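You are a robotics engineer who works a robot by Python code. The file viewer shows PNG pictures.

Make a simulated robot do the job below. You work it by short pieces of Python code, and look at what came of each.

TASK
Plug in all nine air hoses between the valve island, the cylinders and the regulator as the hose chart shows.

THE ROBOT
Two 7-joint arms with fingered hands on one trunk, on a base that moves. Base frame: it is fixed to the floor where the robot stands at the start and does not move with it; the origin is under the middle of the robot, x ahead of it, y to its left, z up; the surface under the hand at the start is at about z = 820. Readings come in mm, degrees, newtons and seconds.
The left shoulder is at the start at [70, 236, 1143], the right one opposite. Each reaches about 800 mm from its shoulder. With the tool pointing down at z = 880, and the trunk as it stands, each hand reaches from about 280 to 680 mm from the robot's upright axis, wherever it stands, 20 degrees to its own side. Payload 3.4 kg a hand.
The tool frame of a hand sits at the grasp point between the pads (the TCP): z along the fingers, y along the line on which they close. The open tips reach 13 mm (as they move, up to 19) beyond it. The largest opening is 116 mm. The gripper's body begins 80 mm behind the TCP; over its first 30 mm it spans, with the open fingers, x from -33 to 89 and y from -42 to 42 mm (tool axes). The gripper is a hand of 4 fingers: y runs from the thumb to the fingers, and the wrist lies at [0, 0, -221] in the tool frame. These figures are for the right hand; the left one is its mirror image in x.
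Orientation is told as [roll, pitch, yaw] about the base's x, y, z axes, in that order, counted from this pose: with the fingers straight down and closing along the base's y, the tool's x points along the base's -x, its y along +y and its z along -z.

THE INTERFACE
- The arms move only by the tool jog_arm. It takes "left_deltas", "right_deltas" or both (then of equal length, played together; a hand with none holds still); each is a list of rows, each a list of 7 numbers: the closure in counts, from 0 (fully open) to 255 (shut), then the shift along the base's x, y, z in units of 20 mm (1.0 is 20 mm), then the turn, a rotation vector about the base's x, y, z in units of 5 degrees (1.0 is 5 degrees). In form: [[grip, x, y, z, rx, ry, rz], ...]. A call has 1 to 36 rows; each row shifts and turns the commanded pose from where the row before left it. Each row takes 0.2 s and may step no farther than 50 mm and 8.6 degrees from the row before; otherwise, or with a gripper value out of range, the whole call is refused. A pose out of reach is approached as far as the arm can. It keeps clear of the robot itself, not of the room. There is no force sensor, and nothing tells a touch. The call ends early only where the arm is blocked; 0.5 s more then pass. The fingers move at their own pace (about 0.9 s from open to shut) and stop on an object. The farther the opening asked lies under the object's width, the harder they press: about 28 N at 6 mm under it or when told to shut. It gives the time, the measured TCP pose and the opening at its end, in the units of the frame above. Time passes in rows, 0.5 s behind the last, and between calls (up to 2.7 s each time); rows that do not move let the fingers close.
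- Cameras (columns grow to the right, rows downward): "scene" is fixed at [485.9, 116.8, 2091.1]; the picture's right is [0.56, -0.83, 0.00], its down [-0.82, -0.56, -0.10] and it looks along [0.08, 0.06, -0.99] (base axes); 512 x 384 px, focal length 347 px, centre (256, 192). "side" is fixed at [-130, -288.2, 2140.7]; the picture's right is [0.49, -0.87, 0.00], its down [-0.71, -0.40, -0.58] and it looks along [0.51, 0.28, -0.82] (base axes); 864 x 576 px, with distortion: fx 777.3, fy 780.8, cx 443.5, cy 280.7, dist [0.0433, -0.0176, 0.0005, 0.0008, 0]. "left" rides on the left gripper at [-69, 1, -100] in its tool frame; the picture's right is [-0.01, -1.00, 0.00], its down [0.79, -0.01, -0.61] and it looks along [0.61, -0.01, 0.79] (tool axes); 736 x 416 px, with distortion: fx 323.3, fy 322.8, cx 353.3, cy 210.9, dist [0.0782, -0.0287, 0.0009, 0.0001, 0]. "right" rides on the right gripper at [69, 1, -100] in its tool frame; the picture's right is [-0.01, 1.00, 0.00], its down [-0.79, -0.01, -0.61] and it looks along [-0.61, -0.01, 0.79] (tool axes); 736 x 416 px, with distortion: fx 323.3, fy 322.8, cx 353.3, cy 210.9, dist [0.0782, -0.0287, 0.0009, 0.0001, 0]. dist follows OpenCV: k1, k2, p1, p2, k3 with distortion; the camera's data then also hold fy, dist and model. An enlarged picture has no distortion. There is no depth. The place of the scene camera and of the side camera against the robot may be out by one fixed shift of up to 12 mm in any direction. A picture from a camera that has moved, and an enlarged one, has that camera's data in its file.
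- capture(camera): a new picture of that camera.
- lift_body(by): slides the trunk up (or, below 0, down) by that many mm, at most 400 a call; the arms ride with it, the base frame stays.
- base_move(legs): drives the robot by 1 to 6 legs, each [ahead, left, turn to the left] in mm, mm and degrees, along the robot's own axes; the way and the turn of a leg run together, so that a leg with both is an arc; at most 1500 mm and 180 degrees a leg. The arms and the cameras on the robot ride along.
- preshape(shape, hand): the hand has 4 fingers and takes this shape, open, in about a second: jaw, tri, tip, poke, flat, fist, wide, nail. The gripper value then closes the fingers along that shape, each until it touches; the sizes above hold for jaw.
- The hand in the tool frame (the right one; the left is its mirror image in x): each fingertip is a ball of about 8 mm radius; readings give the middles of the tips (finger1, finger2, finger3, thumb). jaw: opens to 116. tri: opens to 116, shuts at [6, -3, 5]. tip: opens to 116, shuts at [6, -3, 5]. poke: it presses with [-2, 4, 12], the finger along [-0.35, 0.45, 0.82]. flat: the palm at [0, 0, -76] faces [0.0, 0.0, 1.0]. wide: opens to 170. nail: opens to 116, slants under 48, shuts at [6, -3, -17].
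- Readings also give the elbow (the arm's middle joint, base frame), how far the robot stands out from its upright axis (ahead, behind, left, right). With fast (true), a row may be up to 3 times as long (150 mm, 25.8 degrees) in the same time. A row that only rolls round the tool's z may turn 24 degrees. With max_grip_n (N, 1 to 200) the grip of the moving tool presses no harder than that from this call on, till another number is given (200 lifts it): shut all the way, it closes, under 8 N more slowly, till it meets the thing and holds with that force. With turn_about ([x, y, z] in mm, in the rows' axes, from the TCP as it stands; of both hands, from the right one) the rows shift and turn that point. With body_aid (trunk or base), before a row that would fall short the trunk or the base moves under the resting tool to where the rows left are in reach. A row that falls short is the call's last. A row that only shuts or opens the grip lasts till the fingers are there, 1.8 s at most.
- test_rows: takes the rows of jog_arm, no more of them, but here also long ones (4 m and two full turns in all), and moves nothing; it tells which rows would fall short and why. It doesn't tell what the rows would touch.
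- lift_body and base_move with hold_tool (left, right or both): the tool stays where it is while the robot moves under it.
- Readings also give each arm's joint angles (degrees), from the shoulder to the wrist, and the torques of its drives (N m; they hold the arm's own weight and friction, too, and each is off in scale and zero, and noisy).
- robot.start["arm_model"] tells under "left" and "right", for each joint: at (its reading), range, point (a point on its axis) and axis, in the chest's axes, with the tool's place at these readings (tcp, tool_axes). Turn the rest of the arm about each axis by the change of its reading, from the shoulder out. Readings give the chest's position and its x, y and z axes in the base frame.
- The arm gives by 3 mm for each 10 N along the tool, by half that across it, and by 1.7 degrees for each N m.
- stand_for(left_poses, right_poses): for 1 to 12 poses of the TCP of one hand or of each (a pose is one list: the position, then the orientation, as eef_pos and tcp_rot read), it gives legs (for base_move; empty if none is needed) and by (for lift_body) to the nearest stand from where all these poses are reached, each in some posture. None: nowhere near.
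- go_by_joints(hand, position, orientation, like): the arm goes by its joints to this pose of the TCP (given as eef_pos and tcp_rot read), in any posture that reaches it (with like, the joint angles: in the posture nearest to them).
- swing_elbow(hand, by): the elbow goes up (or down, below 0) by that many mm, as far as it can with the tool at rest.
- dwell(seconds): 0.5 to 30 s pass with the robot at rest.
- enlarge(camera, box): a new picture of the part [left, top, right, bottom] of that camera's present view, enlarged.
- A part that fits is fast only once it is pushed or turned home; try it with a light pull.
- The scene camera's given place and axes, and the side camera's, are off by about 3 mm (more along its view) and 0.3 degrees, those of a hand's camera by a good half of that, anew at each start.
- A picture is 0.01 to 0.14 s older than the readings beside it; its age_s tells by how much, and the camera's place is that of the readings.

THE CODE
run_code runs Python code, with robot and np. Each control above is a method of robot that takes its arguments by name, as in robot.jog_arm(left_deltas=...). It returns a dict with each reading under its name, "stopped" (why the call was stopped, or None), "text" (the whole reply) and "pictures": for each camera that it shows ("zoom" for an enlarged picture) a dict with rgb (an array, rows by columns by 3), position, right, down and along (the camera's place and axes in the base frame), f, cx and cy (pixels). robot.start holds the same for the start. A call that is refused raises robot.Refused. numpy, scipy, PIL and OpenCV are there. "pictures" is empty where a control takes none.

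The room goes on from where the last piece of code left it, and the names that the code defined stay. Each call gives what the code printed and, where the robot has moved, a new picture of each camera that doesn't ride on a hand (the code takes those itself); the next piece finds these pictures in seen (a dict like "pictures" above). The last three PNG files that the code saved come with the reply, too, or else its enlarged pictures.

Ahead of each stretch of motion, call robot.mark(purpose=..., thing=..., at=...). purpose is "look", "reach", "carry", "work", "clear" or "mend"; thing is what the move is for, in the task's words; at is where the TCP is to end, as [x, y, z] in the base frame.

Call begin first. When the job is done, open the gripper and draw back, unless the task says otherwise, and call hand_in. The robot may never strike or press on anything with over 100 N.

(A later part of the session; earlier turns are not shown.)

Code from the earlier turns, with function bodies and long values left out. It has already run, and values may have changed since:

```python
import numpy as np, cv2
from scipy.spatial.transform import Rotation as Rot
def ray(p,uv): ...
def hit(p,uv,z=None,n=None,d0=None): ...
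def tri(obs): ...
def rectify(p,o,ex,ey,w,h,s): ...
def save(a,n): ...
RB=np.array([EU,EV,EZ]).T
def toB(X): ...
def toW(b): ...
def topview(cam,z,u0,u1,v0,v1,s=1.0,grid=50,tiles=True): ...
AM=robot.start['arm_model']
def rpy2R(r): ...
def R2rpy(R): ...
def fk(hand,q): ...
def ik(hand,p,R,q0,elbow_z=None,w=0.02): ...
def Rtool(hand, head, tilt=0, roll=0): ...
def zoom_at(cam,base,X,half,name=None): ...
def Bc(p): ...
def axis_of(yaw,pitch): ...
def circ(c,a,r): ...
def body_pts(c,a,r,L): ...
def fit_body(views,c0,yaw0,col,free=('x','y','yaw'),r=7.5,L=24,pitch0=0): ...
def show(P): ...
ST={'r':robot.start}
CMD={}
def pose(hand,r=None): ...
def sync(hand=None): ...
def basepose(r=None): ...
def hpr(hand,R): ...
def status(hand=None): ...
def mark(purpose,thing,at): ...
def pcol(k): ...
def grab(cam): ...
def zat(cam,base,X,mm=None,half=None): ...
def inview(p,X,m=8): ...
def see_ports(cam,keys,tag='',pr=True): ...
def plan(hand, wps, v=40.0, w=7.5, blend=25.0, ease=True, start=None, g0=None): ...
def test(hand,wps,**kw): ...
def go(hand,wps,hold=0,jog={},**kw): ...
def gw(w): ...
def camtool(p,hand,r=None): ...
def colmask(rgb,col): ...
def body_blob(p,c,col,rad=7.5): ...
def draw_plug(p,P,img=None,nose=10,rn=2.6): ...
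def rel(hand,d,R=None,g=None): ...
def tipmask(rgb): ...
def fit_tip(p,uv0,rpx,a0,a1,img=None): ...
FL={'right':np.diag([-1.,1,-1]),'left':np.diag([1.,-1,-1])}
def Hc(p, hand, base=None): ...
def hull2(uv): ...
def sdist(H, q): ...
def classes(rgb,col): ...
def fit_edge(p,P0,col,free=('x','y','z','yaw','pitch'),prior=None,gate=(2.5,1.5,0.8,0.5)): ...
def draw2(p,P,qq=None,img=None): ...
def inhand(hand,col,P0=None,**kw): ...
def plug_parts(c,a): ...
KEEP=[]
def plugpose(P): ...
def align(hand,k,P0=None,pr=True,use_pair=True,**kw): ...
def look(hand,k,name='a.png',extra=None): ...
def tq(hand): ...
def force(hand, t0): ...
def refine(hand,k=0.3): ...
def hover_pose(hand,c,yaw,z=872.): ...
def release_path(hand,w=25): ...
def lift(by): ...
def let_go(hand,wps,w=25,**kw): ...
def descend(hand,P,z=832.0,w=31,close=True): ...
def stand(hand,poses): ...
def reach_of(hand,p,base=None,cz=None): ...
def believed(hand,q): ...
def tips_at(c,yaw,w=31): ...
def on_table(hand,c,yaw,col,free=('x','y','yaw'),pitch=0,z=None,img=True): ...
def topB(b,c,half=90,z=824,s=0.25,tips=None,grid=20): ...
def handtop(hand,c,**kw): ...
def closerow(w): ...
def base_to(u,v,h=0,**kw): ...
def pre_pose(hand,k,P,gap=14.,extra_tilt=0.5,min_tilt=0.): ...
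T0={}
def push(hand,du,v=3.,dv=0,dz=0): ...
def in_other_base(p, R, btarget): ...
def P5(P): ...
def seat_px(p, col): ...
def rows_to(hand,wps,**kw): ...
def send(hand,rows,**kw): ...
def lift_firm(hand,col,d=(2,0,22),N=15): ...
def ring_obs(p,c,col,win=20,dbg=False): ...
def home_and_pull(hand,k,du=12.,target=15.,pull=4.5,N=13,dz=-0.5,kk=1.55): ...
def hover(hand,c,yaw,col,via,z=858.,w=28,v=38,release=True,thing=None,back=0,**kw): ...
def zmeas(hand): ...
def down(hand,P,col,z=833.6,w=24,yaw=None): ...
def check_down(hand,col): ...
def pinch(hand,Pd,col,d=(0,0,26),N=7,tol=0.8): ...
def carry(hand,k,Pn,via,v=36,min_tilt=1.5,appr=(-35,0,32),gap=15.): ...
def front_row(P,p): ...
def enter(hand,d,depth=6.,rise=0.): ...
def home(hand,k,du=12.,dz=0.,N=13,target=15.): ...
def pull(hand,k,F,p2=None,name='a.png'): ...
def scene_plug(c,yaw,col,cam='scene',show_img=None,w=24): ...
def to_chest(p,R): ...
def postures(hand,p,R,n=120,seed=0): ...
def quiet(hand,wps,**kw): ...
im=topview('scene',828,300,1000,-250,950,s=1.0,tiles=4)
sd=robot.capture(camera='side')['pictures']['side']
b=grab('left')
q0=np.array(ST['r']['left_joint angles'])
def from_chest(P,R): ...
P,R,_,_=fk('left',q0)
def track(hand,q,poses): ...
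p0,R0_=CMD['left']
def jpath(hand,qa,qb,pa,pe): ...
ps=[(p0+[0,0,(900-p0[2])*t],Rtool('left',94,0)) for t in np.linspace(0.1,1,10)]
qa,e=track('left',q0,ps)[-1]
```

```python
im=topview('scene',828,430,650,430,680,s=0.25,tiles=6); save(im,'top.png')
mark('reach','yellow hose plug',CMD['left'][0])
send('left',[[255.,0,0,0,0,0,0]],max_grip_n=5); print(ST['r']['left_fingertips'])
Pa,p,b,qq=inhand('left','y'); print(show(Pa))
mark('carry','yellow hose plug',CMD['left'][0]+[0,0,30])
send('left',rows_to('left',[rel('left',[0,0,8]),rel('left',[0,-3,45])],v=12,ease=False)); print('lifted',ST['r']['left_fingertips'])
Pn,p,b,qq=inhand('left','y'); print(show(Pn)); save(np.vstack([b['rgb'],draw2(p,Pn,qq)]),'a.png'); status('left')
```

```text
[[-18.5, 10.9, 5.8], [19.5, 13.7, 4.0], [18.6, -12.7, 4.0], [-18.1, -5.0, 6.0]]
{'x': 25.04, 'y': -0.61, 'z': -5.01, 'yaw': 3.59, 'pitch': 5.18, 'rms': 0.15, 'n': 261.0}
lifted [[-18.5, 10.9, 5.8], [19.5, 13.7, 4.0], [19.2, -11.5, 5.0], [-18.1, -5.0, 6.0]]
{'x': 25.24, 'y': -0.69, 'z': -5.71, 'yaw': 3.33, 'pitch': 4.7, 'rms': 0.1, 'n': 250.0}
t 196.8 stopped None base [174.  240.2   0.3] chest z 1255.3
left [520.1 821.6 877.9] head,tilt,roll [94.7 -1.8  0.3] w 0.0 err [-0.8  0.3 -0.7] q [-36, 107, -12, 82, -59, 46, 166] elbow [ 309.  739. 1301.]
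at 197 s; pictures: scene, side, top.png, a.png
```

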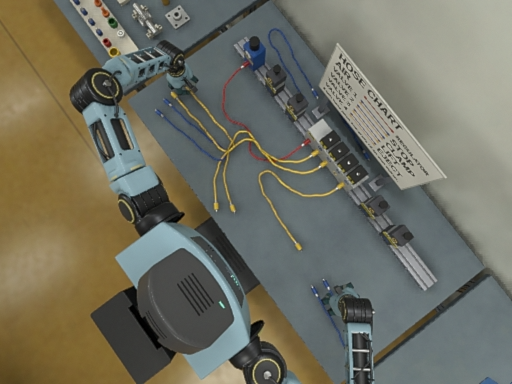

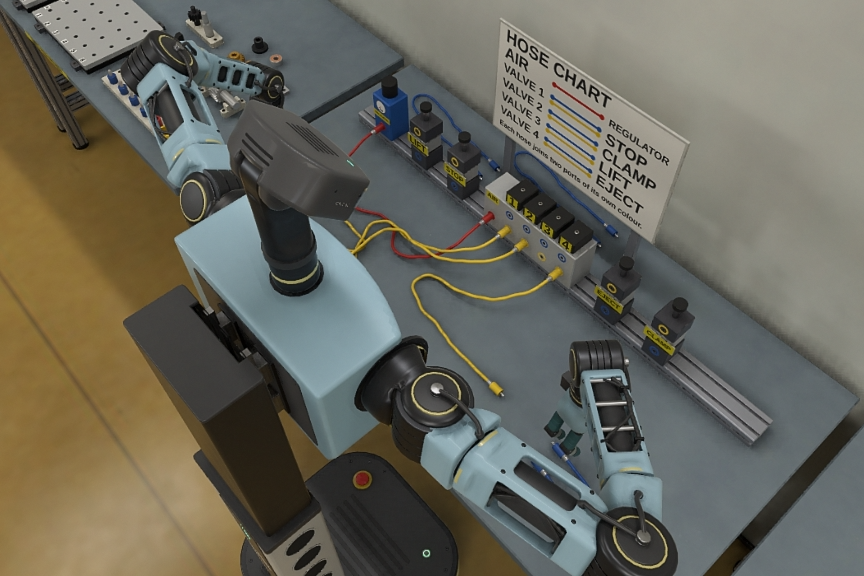

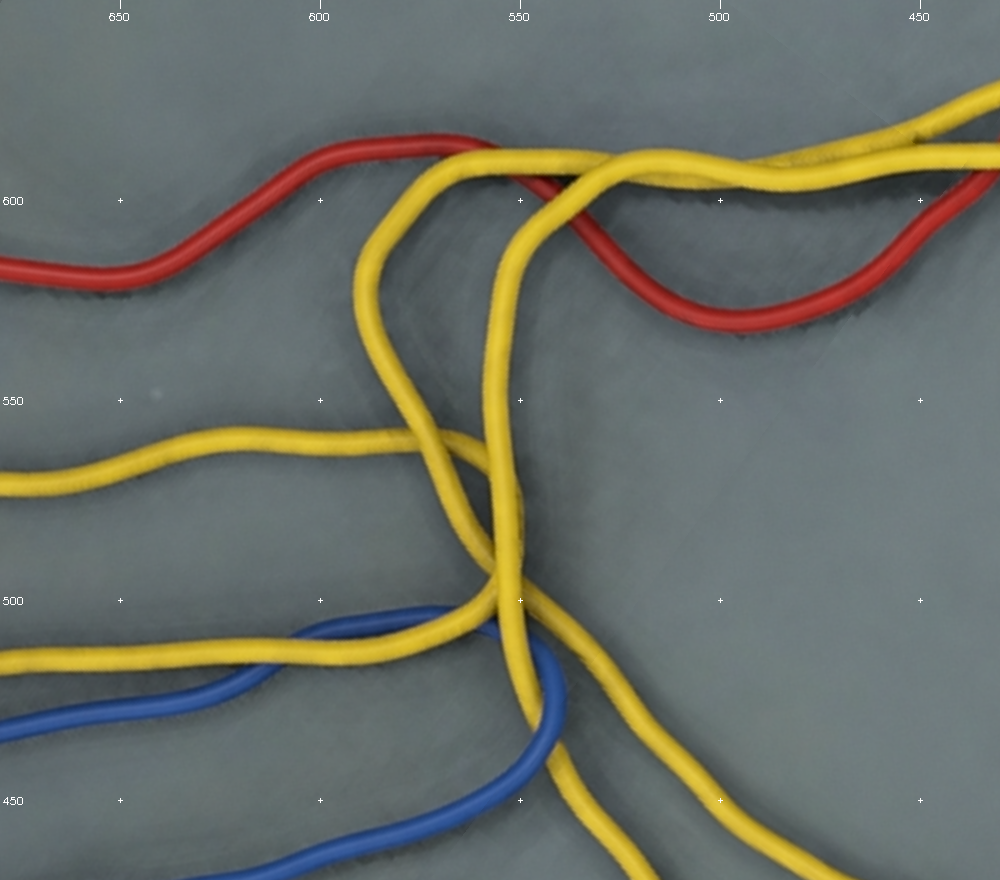

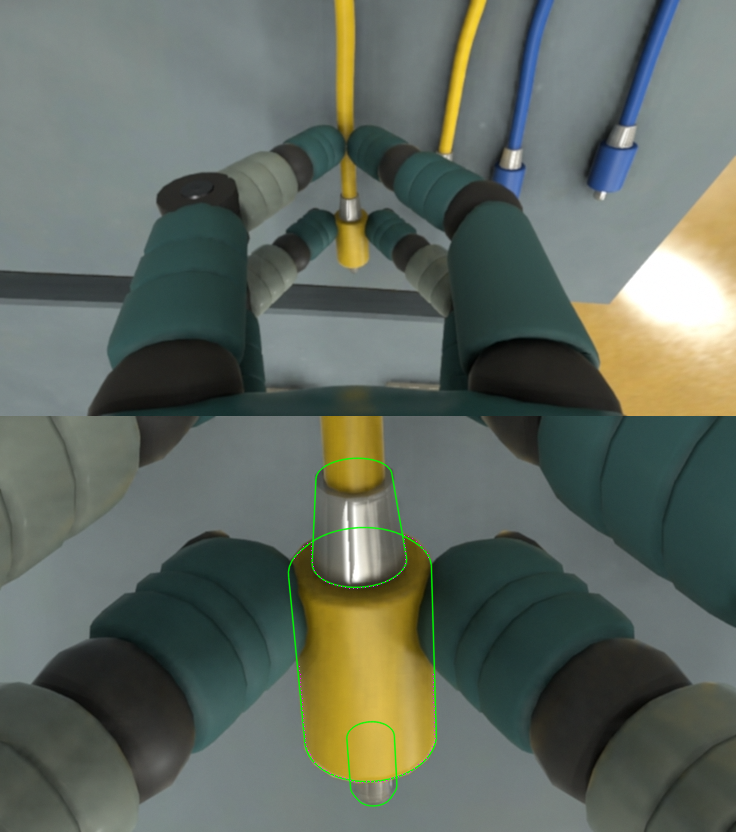

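```python
def R2rpy_(Rb):
    # bench-frame tool matrix -> tcp_rot
    Rw=RB@Rb
    e=Rot.from_matrix(Rw@np.linalg.inv(rpy2R([0,0,0]))).as_euler('xyz',degrees=True)
    assert np.allclose(rpy2R(e),Rw,atol=1e-5)
    return [float(x) for x in e]
def by_joints(hand,p,R,like=None):
    kw={} if like is None else dict(like=[float(x) for x in like])
    ST['r']=robot.go_by_joints(hand=hand,position=[float(x) for x in toW(p)],orientation=R2rpy_(R),**kw); sync(hand); status(hand)
pe=np.array([580,690,965.]); Re=Rtool('left',40,0)
mark('carry','yellow hose plug',pe)
by_joints('left',pe,Re,[80,86,-92,104,-93,80,148])
print(ST['r']['left_fingertips'])
Pn,p,b,qq=inhand('left','y',P5(Pn)); print(show(Pn)); save(np.vstack([b['rgb'],draw2(p,Pn,qq)]),'a.png')
pp,pR=pre_pose('left','y3',Pn,min_tilt=0,gap=15.)
print(quiet('left',[((600,560,985),Rtool('left',10,0)),((625,330,955),Rtool('left',-10,0)),(pp+[-35,0,32],pR),(pp,pR)],v=36,blend=20))
```

```text
t 200.1 stopped None base [174.  240.2   0.3] chest z 1257.9
left [580.2 689.  965.4] head,tilt,roll [40.1 -0.1 -0.1] w 0.0 err [0. 0. 0.] q [61, 86, -72, 103, -94, 80, 147] elbow [ 284.  747. 1243.]
[[-18.5, 10.9, 5.8], [19.5, 13.7, 4.0], [19.0, -12.3, 3.7], [-18.5, -5.5, 5.8]]
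{'x': 25.32, 'y': -0.85, 'z': -6.2, 'yaw': 3.35, 'pitch': 4.16, 'rms': 0.09, 'n': 247.0}
16 every row is in reach
at 200 s; pictures: scene, side, a.png
```

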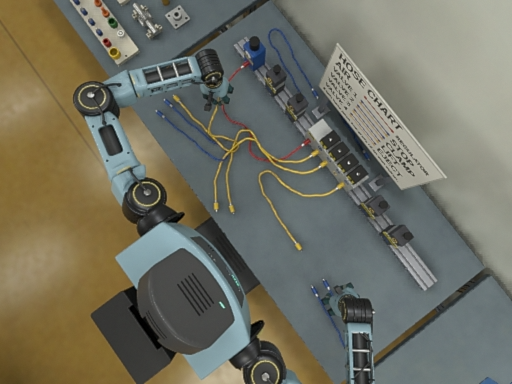

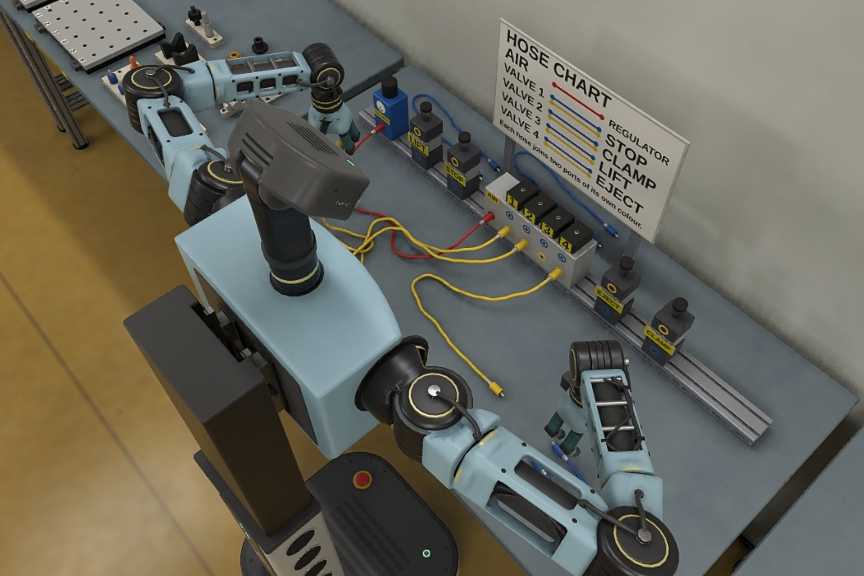

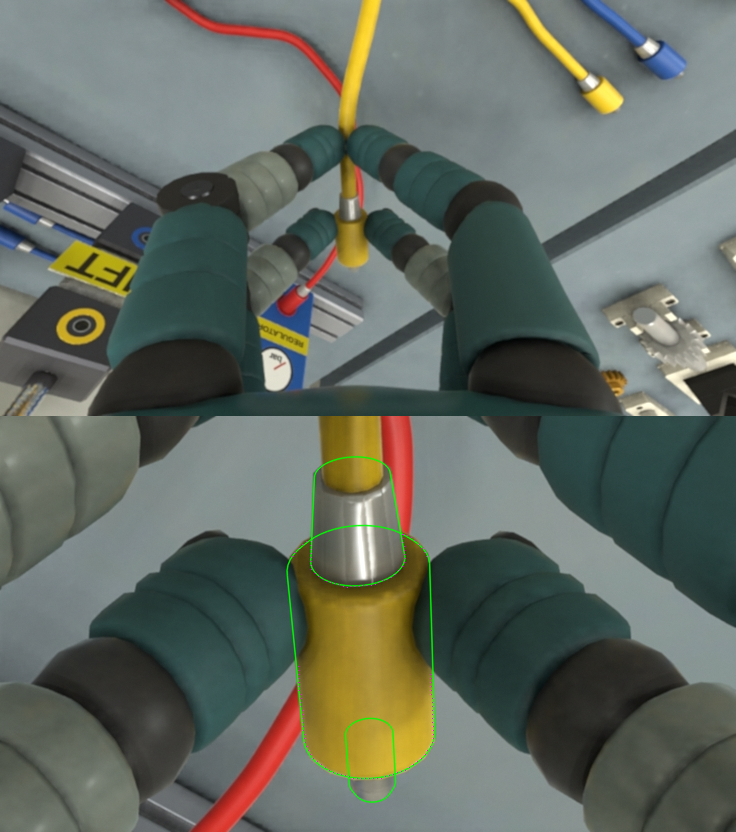

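```python
A=carry('left','y3',Pn,[((600,560,975),Rtool('left',10,0)),((630,330,945),Rtool('left',-10,0))],v=34,min_tilt=-0.3)
```

```text
16 rows: every row is in reach
left fingertips at the last pose, as now bent (base frame): [[718.0, 17.0, 882.0], [752.0, -1.0, 884.0], [762.0, 23.0, 884.0], [724.0, 31.0, 882.0]]
t 203.9 stopped None base [174.  240.2   0.3] chest z 1258.2
left [690.8 257.2 886.1] head,tilt,roll [-3.7 -0.3  0.2] w 0.0 err [-2.6 -1.1 -2.3] q [66, 8, -81, 64, -114, 85, 141] elbow [ 496.  486. 1149.]
[-2.8 -1.3 -2. ] [[-18.5, 10.9, 5.8], [19.3, 14.3, 4.8], [18.7, -10.7, 4.2], [-18.5, -5.5, 5.8]]
plug {'x': 26.2, 'y': -1.06, 'z': -7.76, 'yaw': 4.12, 'pitch': 3.96, 'rms': 0.15, 'n': 242.0} axis yaw,pitch [0.6 3.6]
ring [754.5 253.5 884. ] r 10.37 cov 1.0 scale 1.0 port-nose [13.4  -0.83  5.98]
at 204 s; pictures: scene, side, a.png
```

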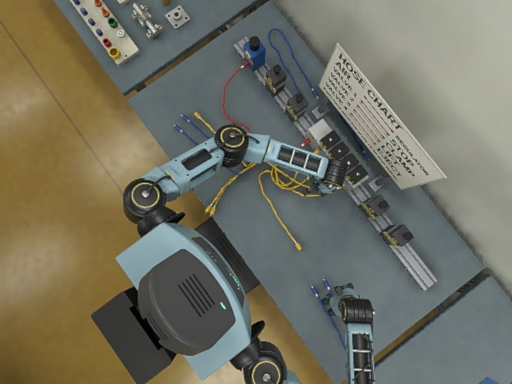

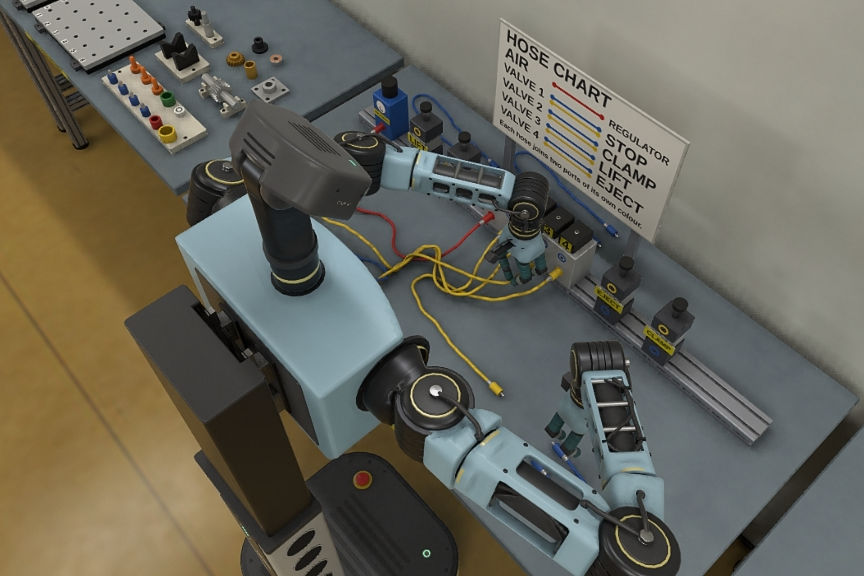

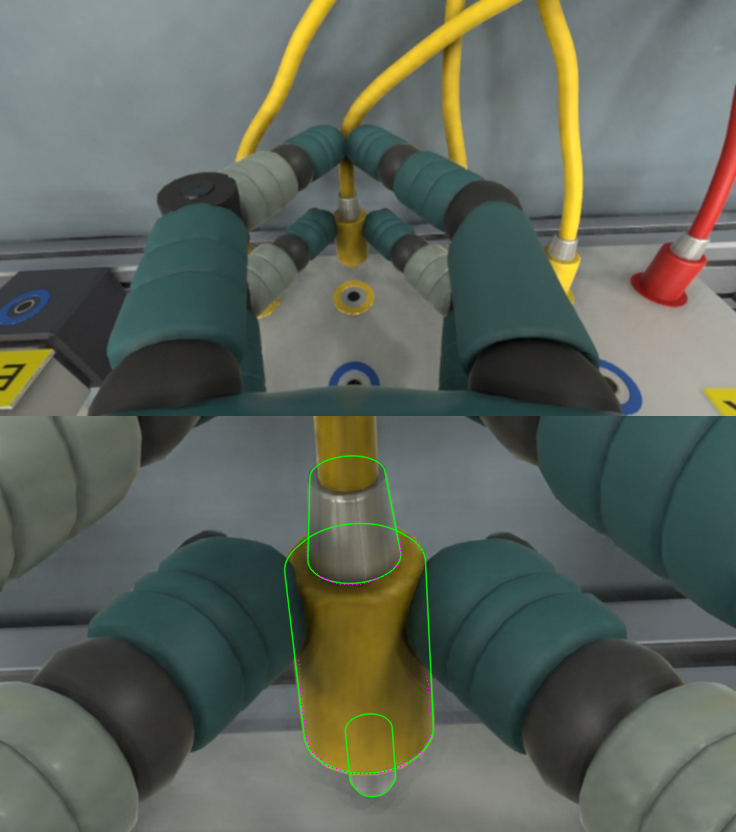

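```python
mark('work','yellow hose plug',CMD['left'][0]+A['d']+[18,0,0])
F=enter('left',A['d']+[0,0,-0.3],depth=6.5,rise=1.2); p1,b1=look('left','y3 enter')
```

```text
t 205.7 stopped None base [173.9 240.2   0.3] chest z 1257.8
left [707.8 256.8 895.5] head,tilt,roll [-3.4 -0.5  0.1] w 0.0 err [-4.6 -0.3  0.8] q [68, 5, -80, 56, -113, 85, 137] elbow [ 499.  471. 1161.]
[[-18.5, 10.9, 5.8], [19.3, 14.3, 4.8], [18.7, -10.7, 4.2], [-18.5, -5.5, 5.8]] F [6.9 0.1 2.1]
at 206 s; pictures: scene, side, a.png
```

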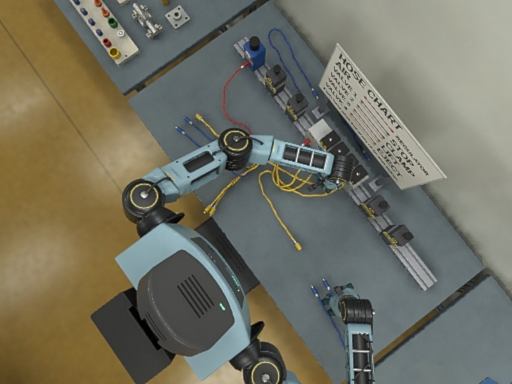

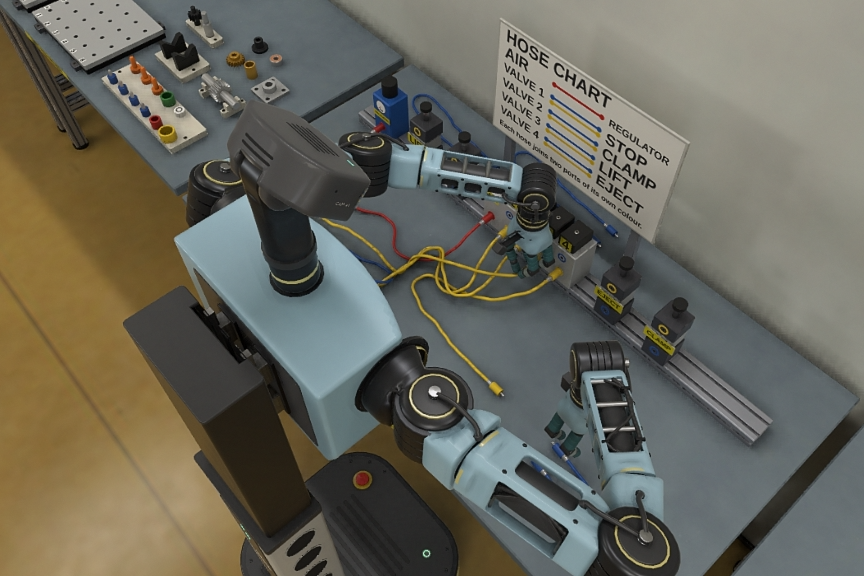

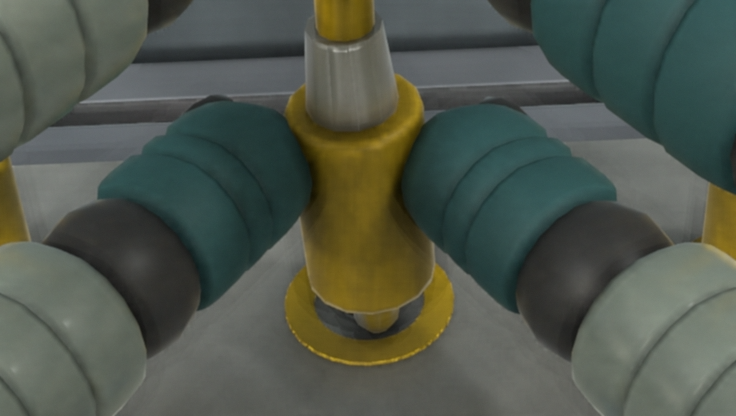

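```python
print([(i,k[0]) for i,k in enumerate(KEEP)])
idx=[i for i,k in enumerate(KEEP) if 'enter' in k[0] or ' in' in k[0]]
ims=[KEEP[i][2]['rgb'][:,150:600] for i in idx[-4:]]
save(np.hstack(ims),'a.png')
bH=Hc(grab('left'),'left'); pz=Hc(zat('left',bH,np.array([40.,-1,-7]),mm=16),'left'); save(pz['rgb'],'b.png')
```

```text
[(0, 'y4 pre'), (1, 'y4'), (2, 'y4'), (3, 'y4'), (4, 'y4 in'), (5, 'y4'), (6, 'y4 in'), (7, 'y4 in'), (8, 'y4 pull'), (9, 'y4 pull'), (10, 'table'), (11, 'red flat'), (12, 'red closed'), (13, 'red closed'), (14, 'table'), (15, 'table'), (16, 'reg'), (17, 'reg in'), (18, 'reg home'), (19, 'reg pull'), (20, 'reg pull'), (21, 'table'), (22, 'table'), (23, 'air'), (24, 'air in'), (25, 'air home'), (26, 'air pull'), (27, 'air pull'), (28, 'table'), (29, 'table'), (30, 'y1'), (31, 'y1'), (32, 'y1 in'), (33, 'y1 home'), (34, 'y1 pull'), (35, 'y1 home'), (36, 'y1 pull'), (37, 'y1 pull'), (38, 'table'), (39, 'y2'), (40, 'table'), (41, 'y2'), (42, 'y2 in'), (43, 'y2 home'), (44, 'y2 pull'), (45, 'table'), (46, 'y3'), (47, 'y3 enter')]
at 207 s; pictures: a.png, b.png
```

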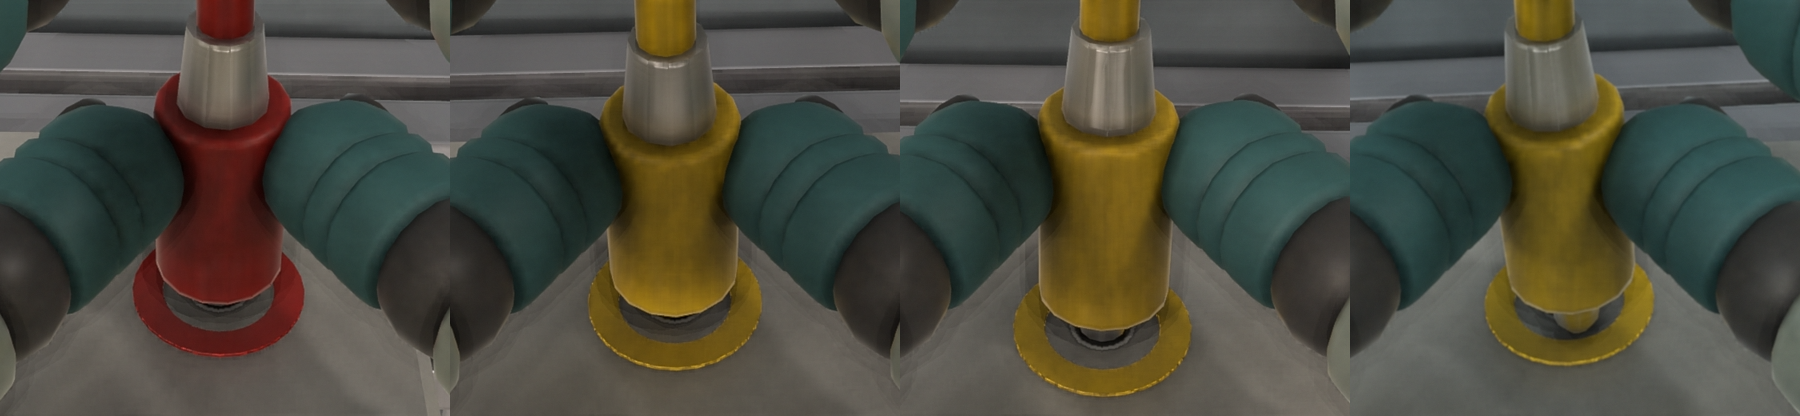

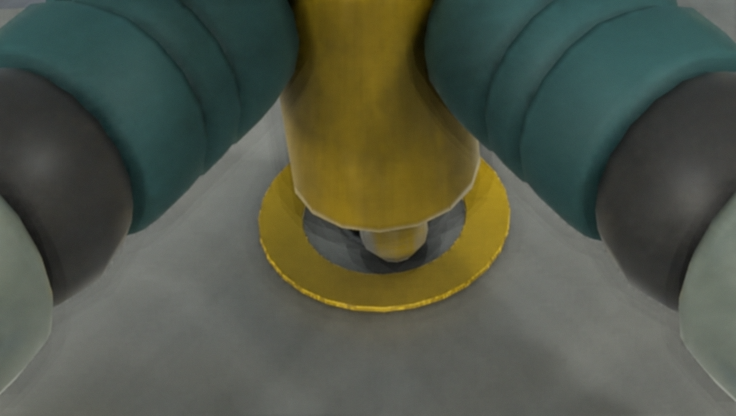

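```python
mark('mend','yellow hose plug',CMD['left'][0]+[-10,0,-4])
go('left',[rel('left',[-7,0,-1]),rel('left',[-11,-0.5,-4.5])],v=5,ease=False,blend=1); status('left'); print(force('left',T0['left']))
A=align('left','y3',P0=P5(A['P'])); pz=Hc(zat('left',Hc(grab('left'),'left'),np.array([40.,-1,-7]),mm=22),'left'); save(np.vstack([A['img'],pz['rgb']]),'a.png')
```

```text
t 209.1 stopped None base [174.  240.2   0.3] chest z 1258.0
left [702.3 256.6 888.9] head,tilt,roll [-3.4 -0.3  0.1] w 0.0 err [ 0.9  0.  -1.3] q [67, 7, -80, 60, -114, 84, 139] elbow [ 497.  480. 1156.]
[-1.3  1.3  1.4]
plug {'x': 15.82, 'y': -1.8, 'z': 3.13, 'yaw': 5.76, 'pitch': 5.15, 'rms': 0.24, 'n': 61.0} axis yaw,pitch [2.3 4.8]
ring [754.5 252.4 885. ] r 10.27 cov 1.0 scale 1.0314 port-nose [ 15.69  -1.66 -10.79]
at 209 s; pictures: scene, side, a.png
```

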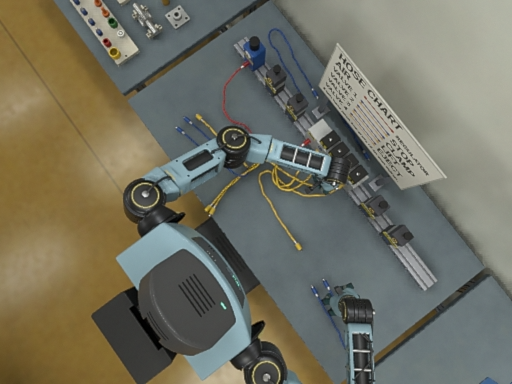

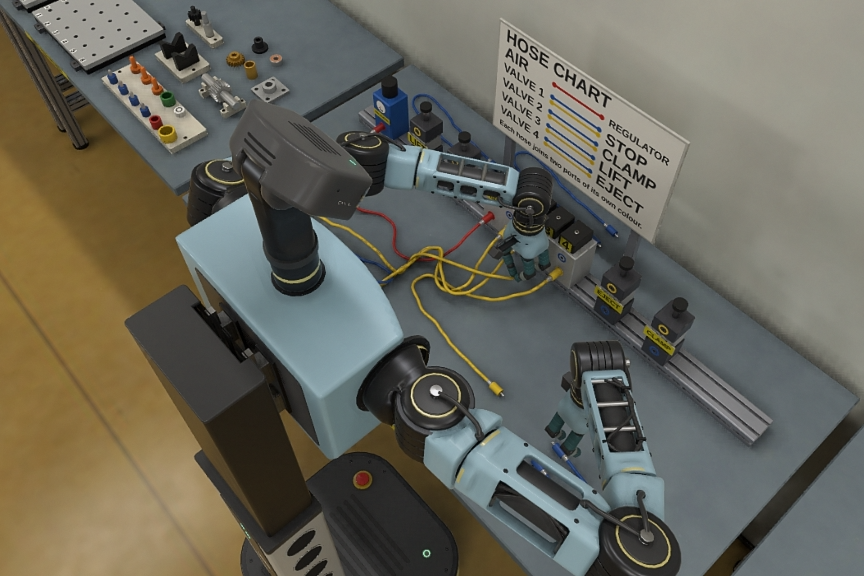

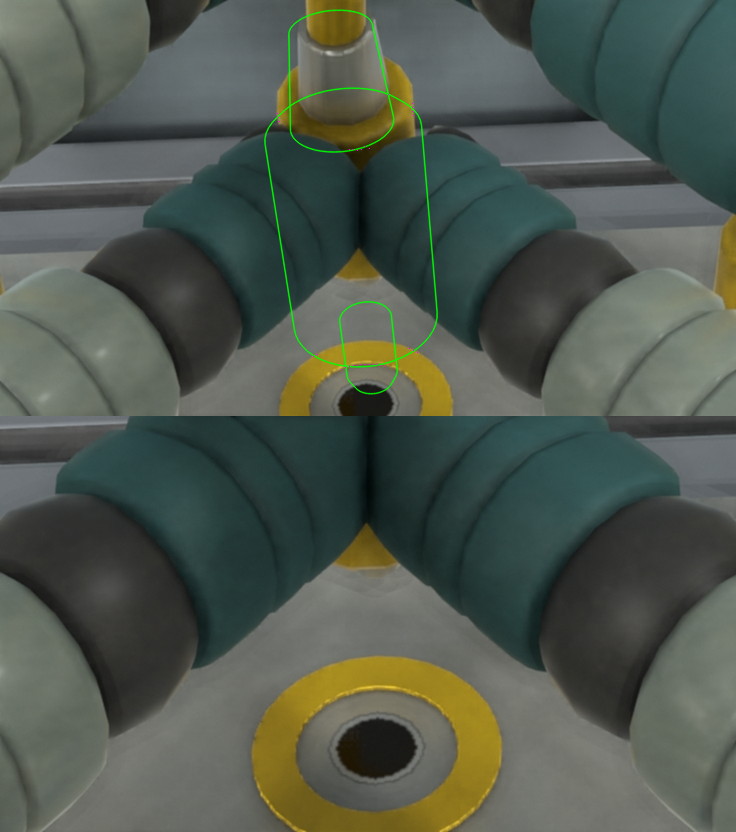

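```python
tgt=np.array([688,265,846.]); mark('mend','yellow hose plug',tgt)
TILT=-1.8
rows=rows_to('left',[((692,260,872),Rtool('left',-3,-1)),(tgt,Rtool('left',-3,TILT))],v=14,ease=False,blend=4)
rows+=[[float(gw(25)),0,0,0,0,0,0]]
send('left',rows); status('left'); print(refine('left',0.6))
P=on_table('left',[713,264],-3,'y')
```

```text
t 211.0 stopped None base [174.  240.1   0.2] chest z 1258.4
left [688.3 263.1 846.9] head,tilt,roll [-3.7 -1.4  0.2] w 26.2 err [ 0.3 -1.9  0.9] q [63, 7, -82, 59, -115, 81, 138] elbow [ 491.  482. 1137.]
[ 0.3 -2.1  0.5]
numpy/_core/fromnumeric.py:3860: RuntimeWarning: Mean of empty slice.
  return _methods._mean(a, axis=axis, dtype=dtype,
numpy/_core/_methods.py:144: RuntimeWarning: invalid value encountered in scalar divide
  ret = ret.dtype.type(ret / rcount)
plug {'x': 713.0, 'y': 264.0, 'z': 828.0, 'yaw': -3.0, 'pitch': 0.0, 'rms': nan, 'n': 0.0} free z,pitch 828.0 0.0
at 211 s; pictures: scene, side, a.png
```

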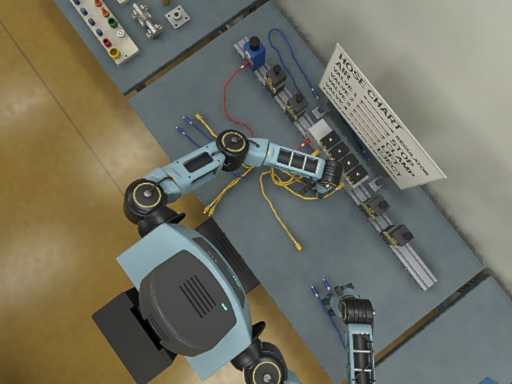

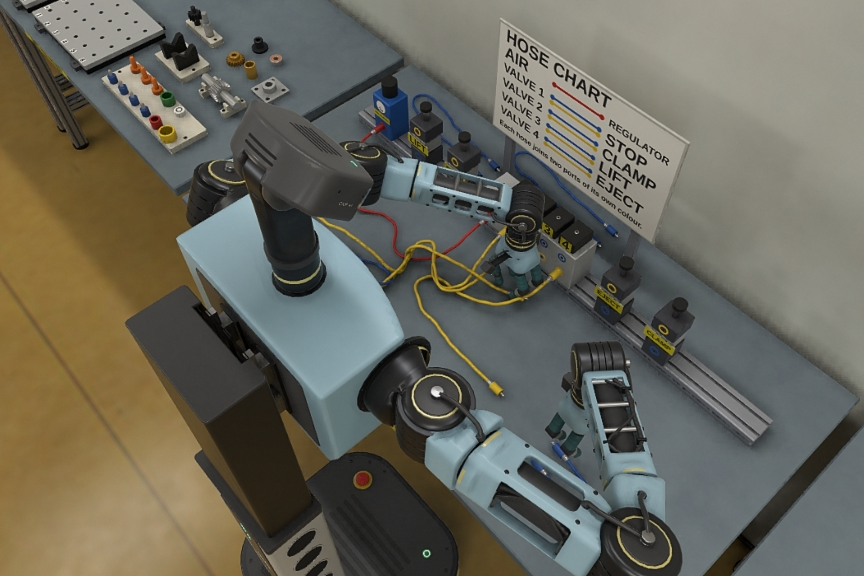

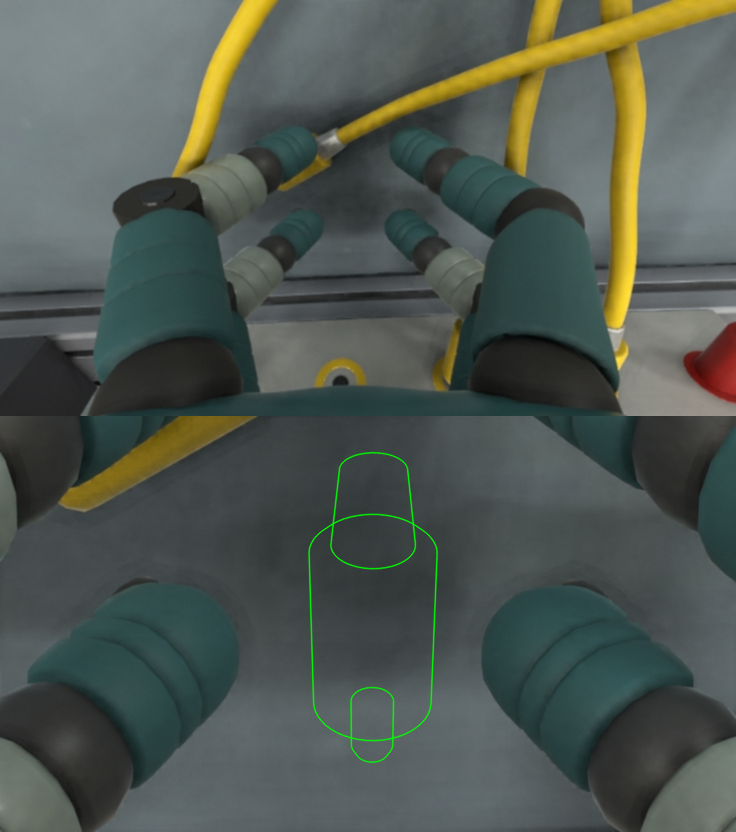

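```python
b=believed('left',grab('left'))
for uv in [(330,145),(281,188),(345,135),(400,108),(520,62),(190,165),(215,80),(260,0)]: print(uv,hit(b,uv,z=828).round(1))
save(topB(b,[680,260],half=90,z=828,s=0.25),'a.png')
im=topview('scene',828,380,780,150,700,s=0.5,tiles=6); save(im,'top.png')
sd=grab('side'); save(zat('side',sd,np.array([650,280,840.]),half=100)['rgb'],'b.png')
```

```text
(330, 145) [673.6 254.8 828. ]
(281, 188) [693. 231. 828.]
(345, 135) [669.7 261.3 828. ]
(400, 108) [660.1 282.9 828. ]
(520, 62) [647.1 323.6 828. ]
(190, 165) [679.7 195.5 828. ]
(215, 80) [646.8 216.3 828. ]
(260, 0) [624.2 237.8 828. ]
at 211 s; pictures: a.png, top.png, b.png
```

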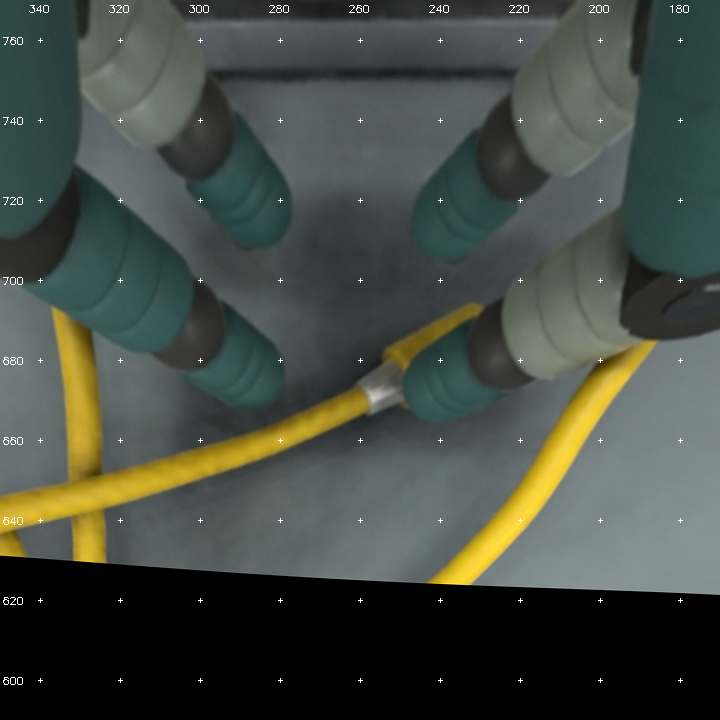

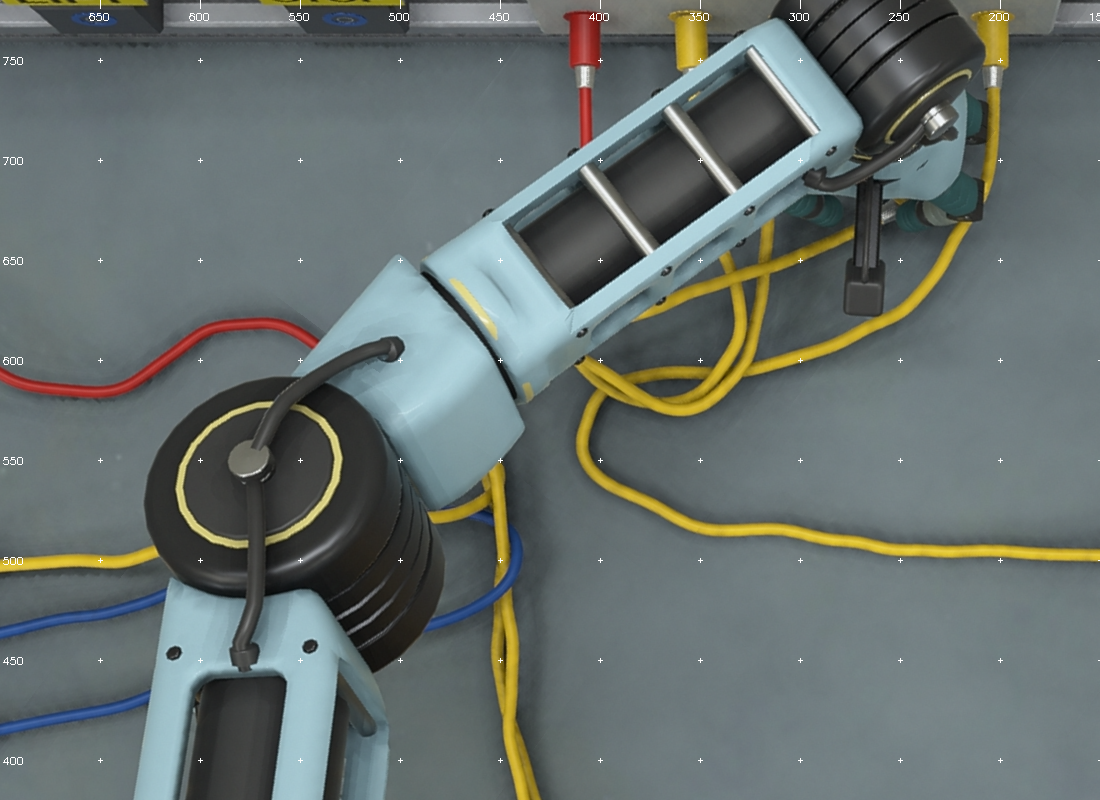

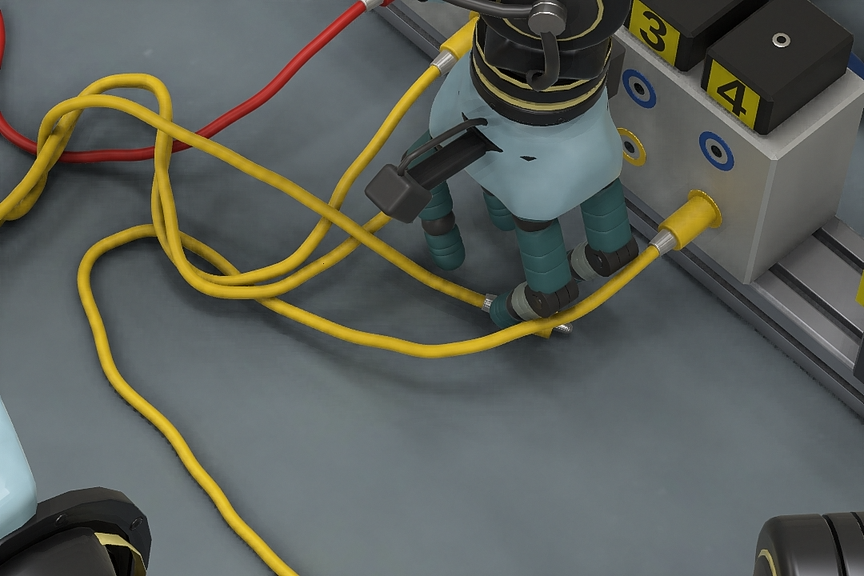

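```python
c=[680,239]; yaw=-60
g,Rh=hover_pose('left',c,yaw,860.)
wps=[((684,263,862),Rtool('left',-8,TILT),gw(26)),(g,Rh,gw(26))]
print(quiet('left',wps,v=20,blend=6))
mark('mend','yellow hose plug',g); go('left',wps,v=20,blend=6); status('left'); print(refine('left',0.6))
P=on_table('left',c,yaw,'y')
sd=grab('side'); save(zat('side',sd,np.array([660,260,840.]),half=72)['rgb'],'b.png')
```

```text
9 every row is in reach
t 213.5 stopped None base [174.  240.2   0.3] chest z 1258.1
left [669.4 262.6 860.8] head,tilt,roll [-59.9  -2.    0.1] w 24.7 err [1.9 2.  0.8] q [66, 10, -88, 68, -112, 81, 89] elbow [ 494.  497. 1151.]
[1.4 1.4 0.2]
plug {'x': 676.67, 'y': 242.92, 'z': 828.0, 'yaw': 18.07, 'pitch': 0.0, 'rms': 0.16, 'n': 60.0} free z,pitch 853.0 2.1
at 213 s; pictures: scene, side, a.png, b.png
```

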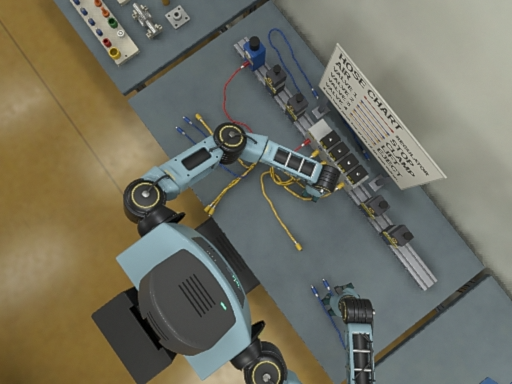

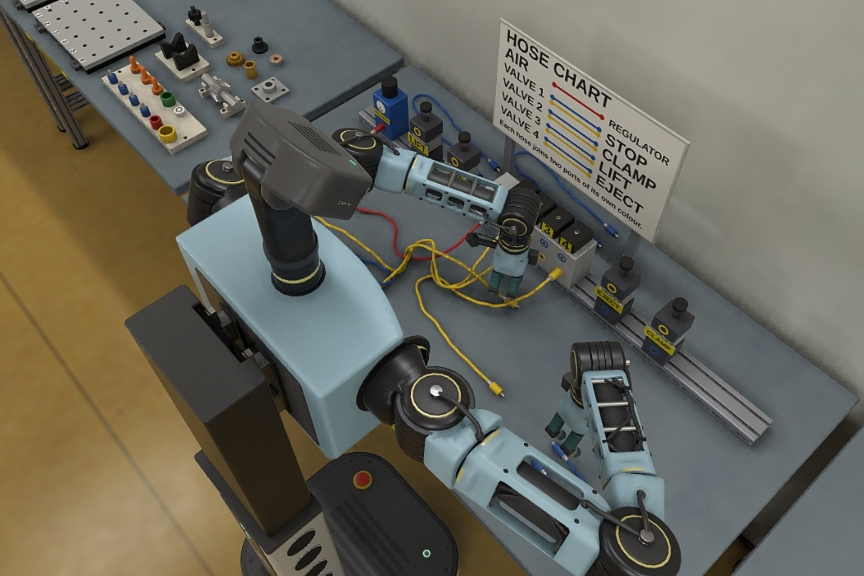

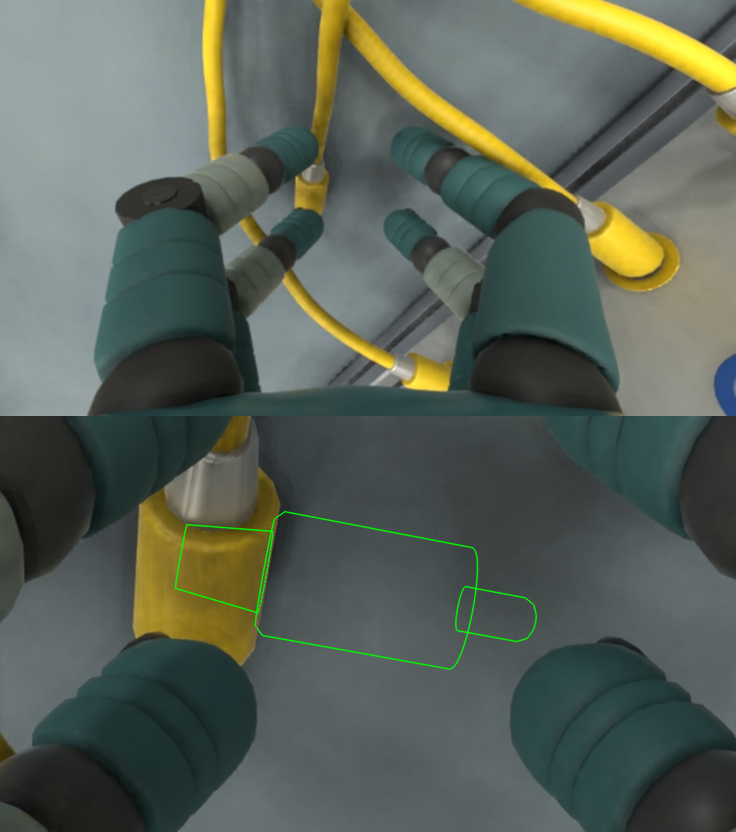

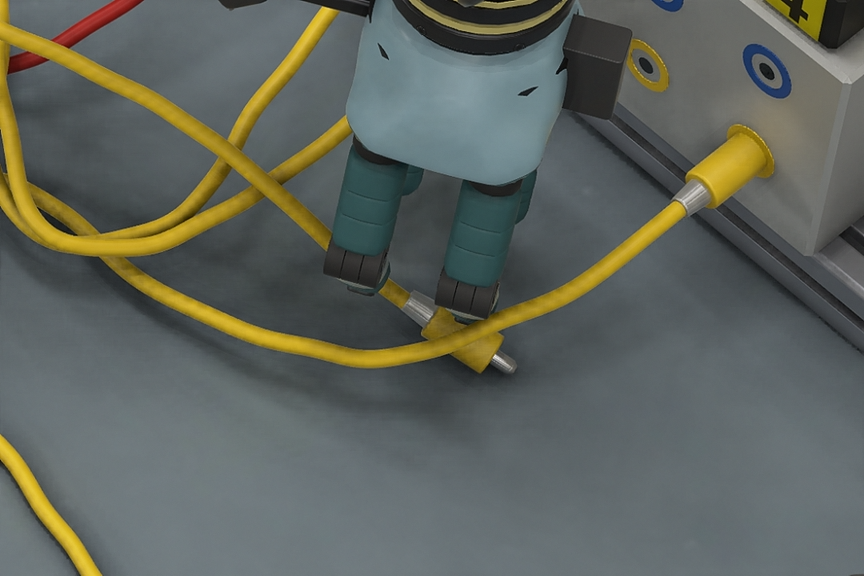

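```python
b=believed('left',grab('left')); c=hit(b,(311,196),z=828); c2=hit(b,(322,130),z=836); print(c,c2)
p=believed('left',zat('left',b,c,mm=45))
P0=dict(x=c[0],y=c[1],z=828.,yaw=-66,pitch=0)
P,qq=fit_edge(p,P0,'y',free=('x','y','yaw'),gate=(4,2.5,1.5,0.8,0.5)); print(show(P))
P2,qq2=fit_edge(p,P,'y',free=('x','y','yaw','pitch'),gate=(1.5,0.8,0.5)); print(show(P2))
save(np.vstack([draw2(p,P,qq),draw2(p,P2,qq2)]),'a.png')
Ps=scene_plug([P['x'],P['y']],P['yaw'],'y',cam='side')
```

```text
[659.77188588 233.67267885 828.        ] [647.66107955 270.46392298 836.        ]
{'x': 659.81, 'y': 232.6, 'z': 828.0, 'yaw': -69.49, 'pitch': 0.0, 'rms': 0.21, 'n': 186.0}
{'x': 658.57, 'y': 236.19, 'z': 828.0, 'yaw': -70.5, 'pitch': -16.85, 'rms': 0.21, 'n': 230.0}
side {'x': 656.38, 'y': 245.74, 'z': 828.0, 'yaw': -60.22, 'pitch': 0.0, 'r': 7.5, 'L': 23.7, 'rms': 4.87}
at 213 s; pictures: a.png
```

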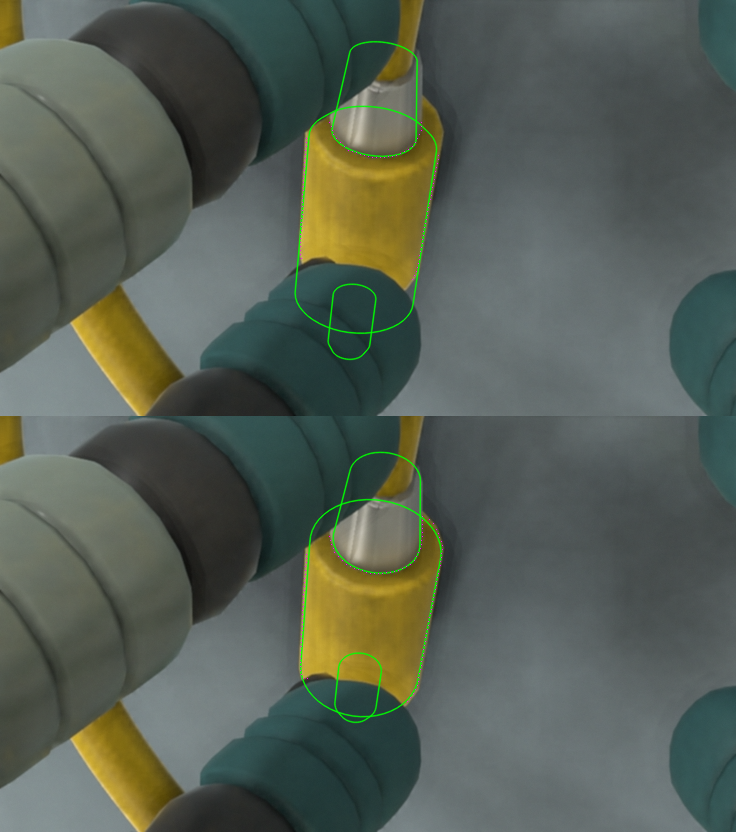

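```python
def grasp_pose(hand,c,yaw,pitch,above=0.,zrel=-5.5,xg=24.5):
    # TCP pose that puts the plug centre c at (xg,0,zrel) of the hand with the hand parallel to the plug
    R=Rtool(hand,yaw,pitch); M=R@FL[hand]
    return np.array(c,float)-M@np.array([xg,0,zrel])+[0,0,above],R
g,Rg=grasp_pose('left',[659,235.5,830.3],-70,-10,above=14)
print(g,hpr('left',Rg),(Rg@FL['left']).round(2))
mark('mend','yellow hose plug',g)
go('left',[(g+[0,0,10],Rg,gw(24)),(g,Rg,gw(23))],v=12,blend=4,ease=False); status('left'); print(refine('left',0.5))
b=believed('left',grab('left')); p=believed('left',zat('left',b,np.array([659,235.5,830]),mm=45))
P0=dict(x=659,y=235.5,z=830.,yaw=-70,pitch=-12)
P,qq=fit_edge(p,P0,'y',free=('x','y','yaw','pitch'),gate=(4,2.5,1.5,0.8,0.5)); print(show(P))
P2,qq2=fit_edge(p,P,'y',gate=(1.5,0.8,0.5)); print(show(P2))
save(np.vstack([b['rgb'],draw2(p,P2,qq2)]),'a.png')
```

```text
[651.07446128 257.27523866 853.97082299] [-70. -10.   0.] [[ 0.34  0.94  0.06]
 [-0.93  0.34 -0.16]
 [-0.17  0.    0.98]]
t 214.8 stopped None base [174.  240.2   0.3] chest z 1258.1
left [650.9 258.8 853.2] head,tilt,roll [-70.  -10.    0.1] w 22.9 err [-0.2  1.5 -0.8] q [67, 4, -92, 63, -111, 87, 81] elbow [ 495.  467. 1152.]
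[-0.7  0.6 -1.3]
{'x': 652.2, 'y': 236.48, 'z': 830.0, 'yaw': -72.79, 'pitch': -17.14, 'rms': 0.15, 'n': 279.0}
{'x': 651.79, 'y': 237.68, 'z': 832.1, 'yaw': -72.98, 'pitch': -18.14, 'rms': 0.11, 'n': 282.0}
at 215 s; pictures: scene, side, a.png
```

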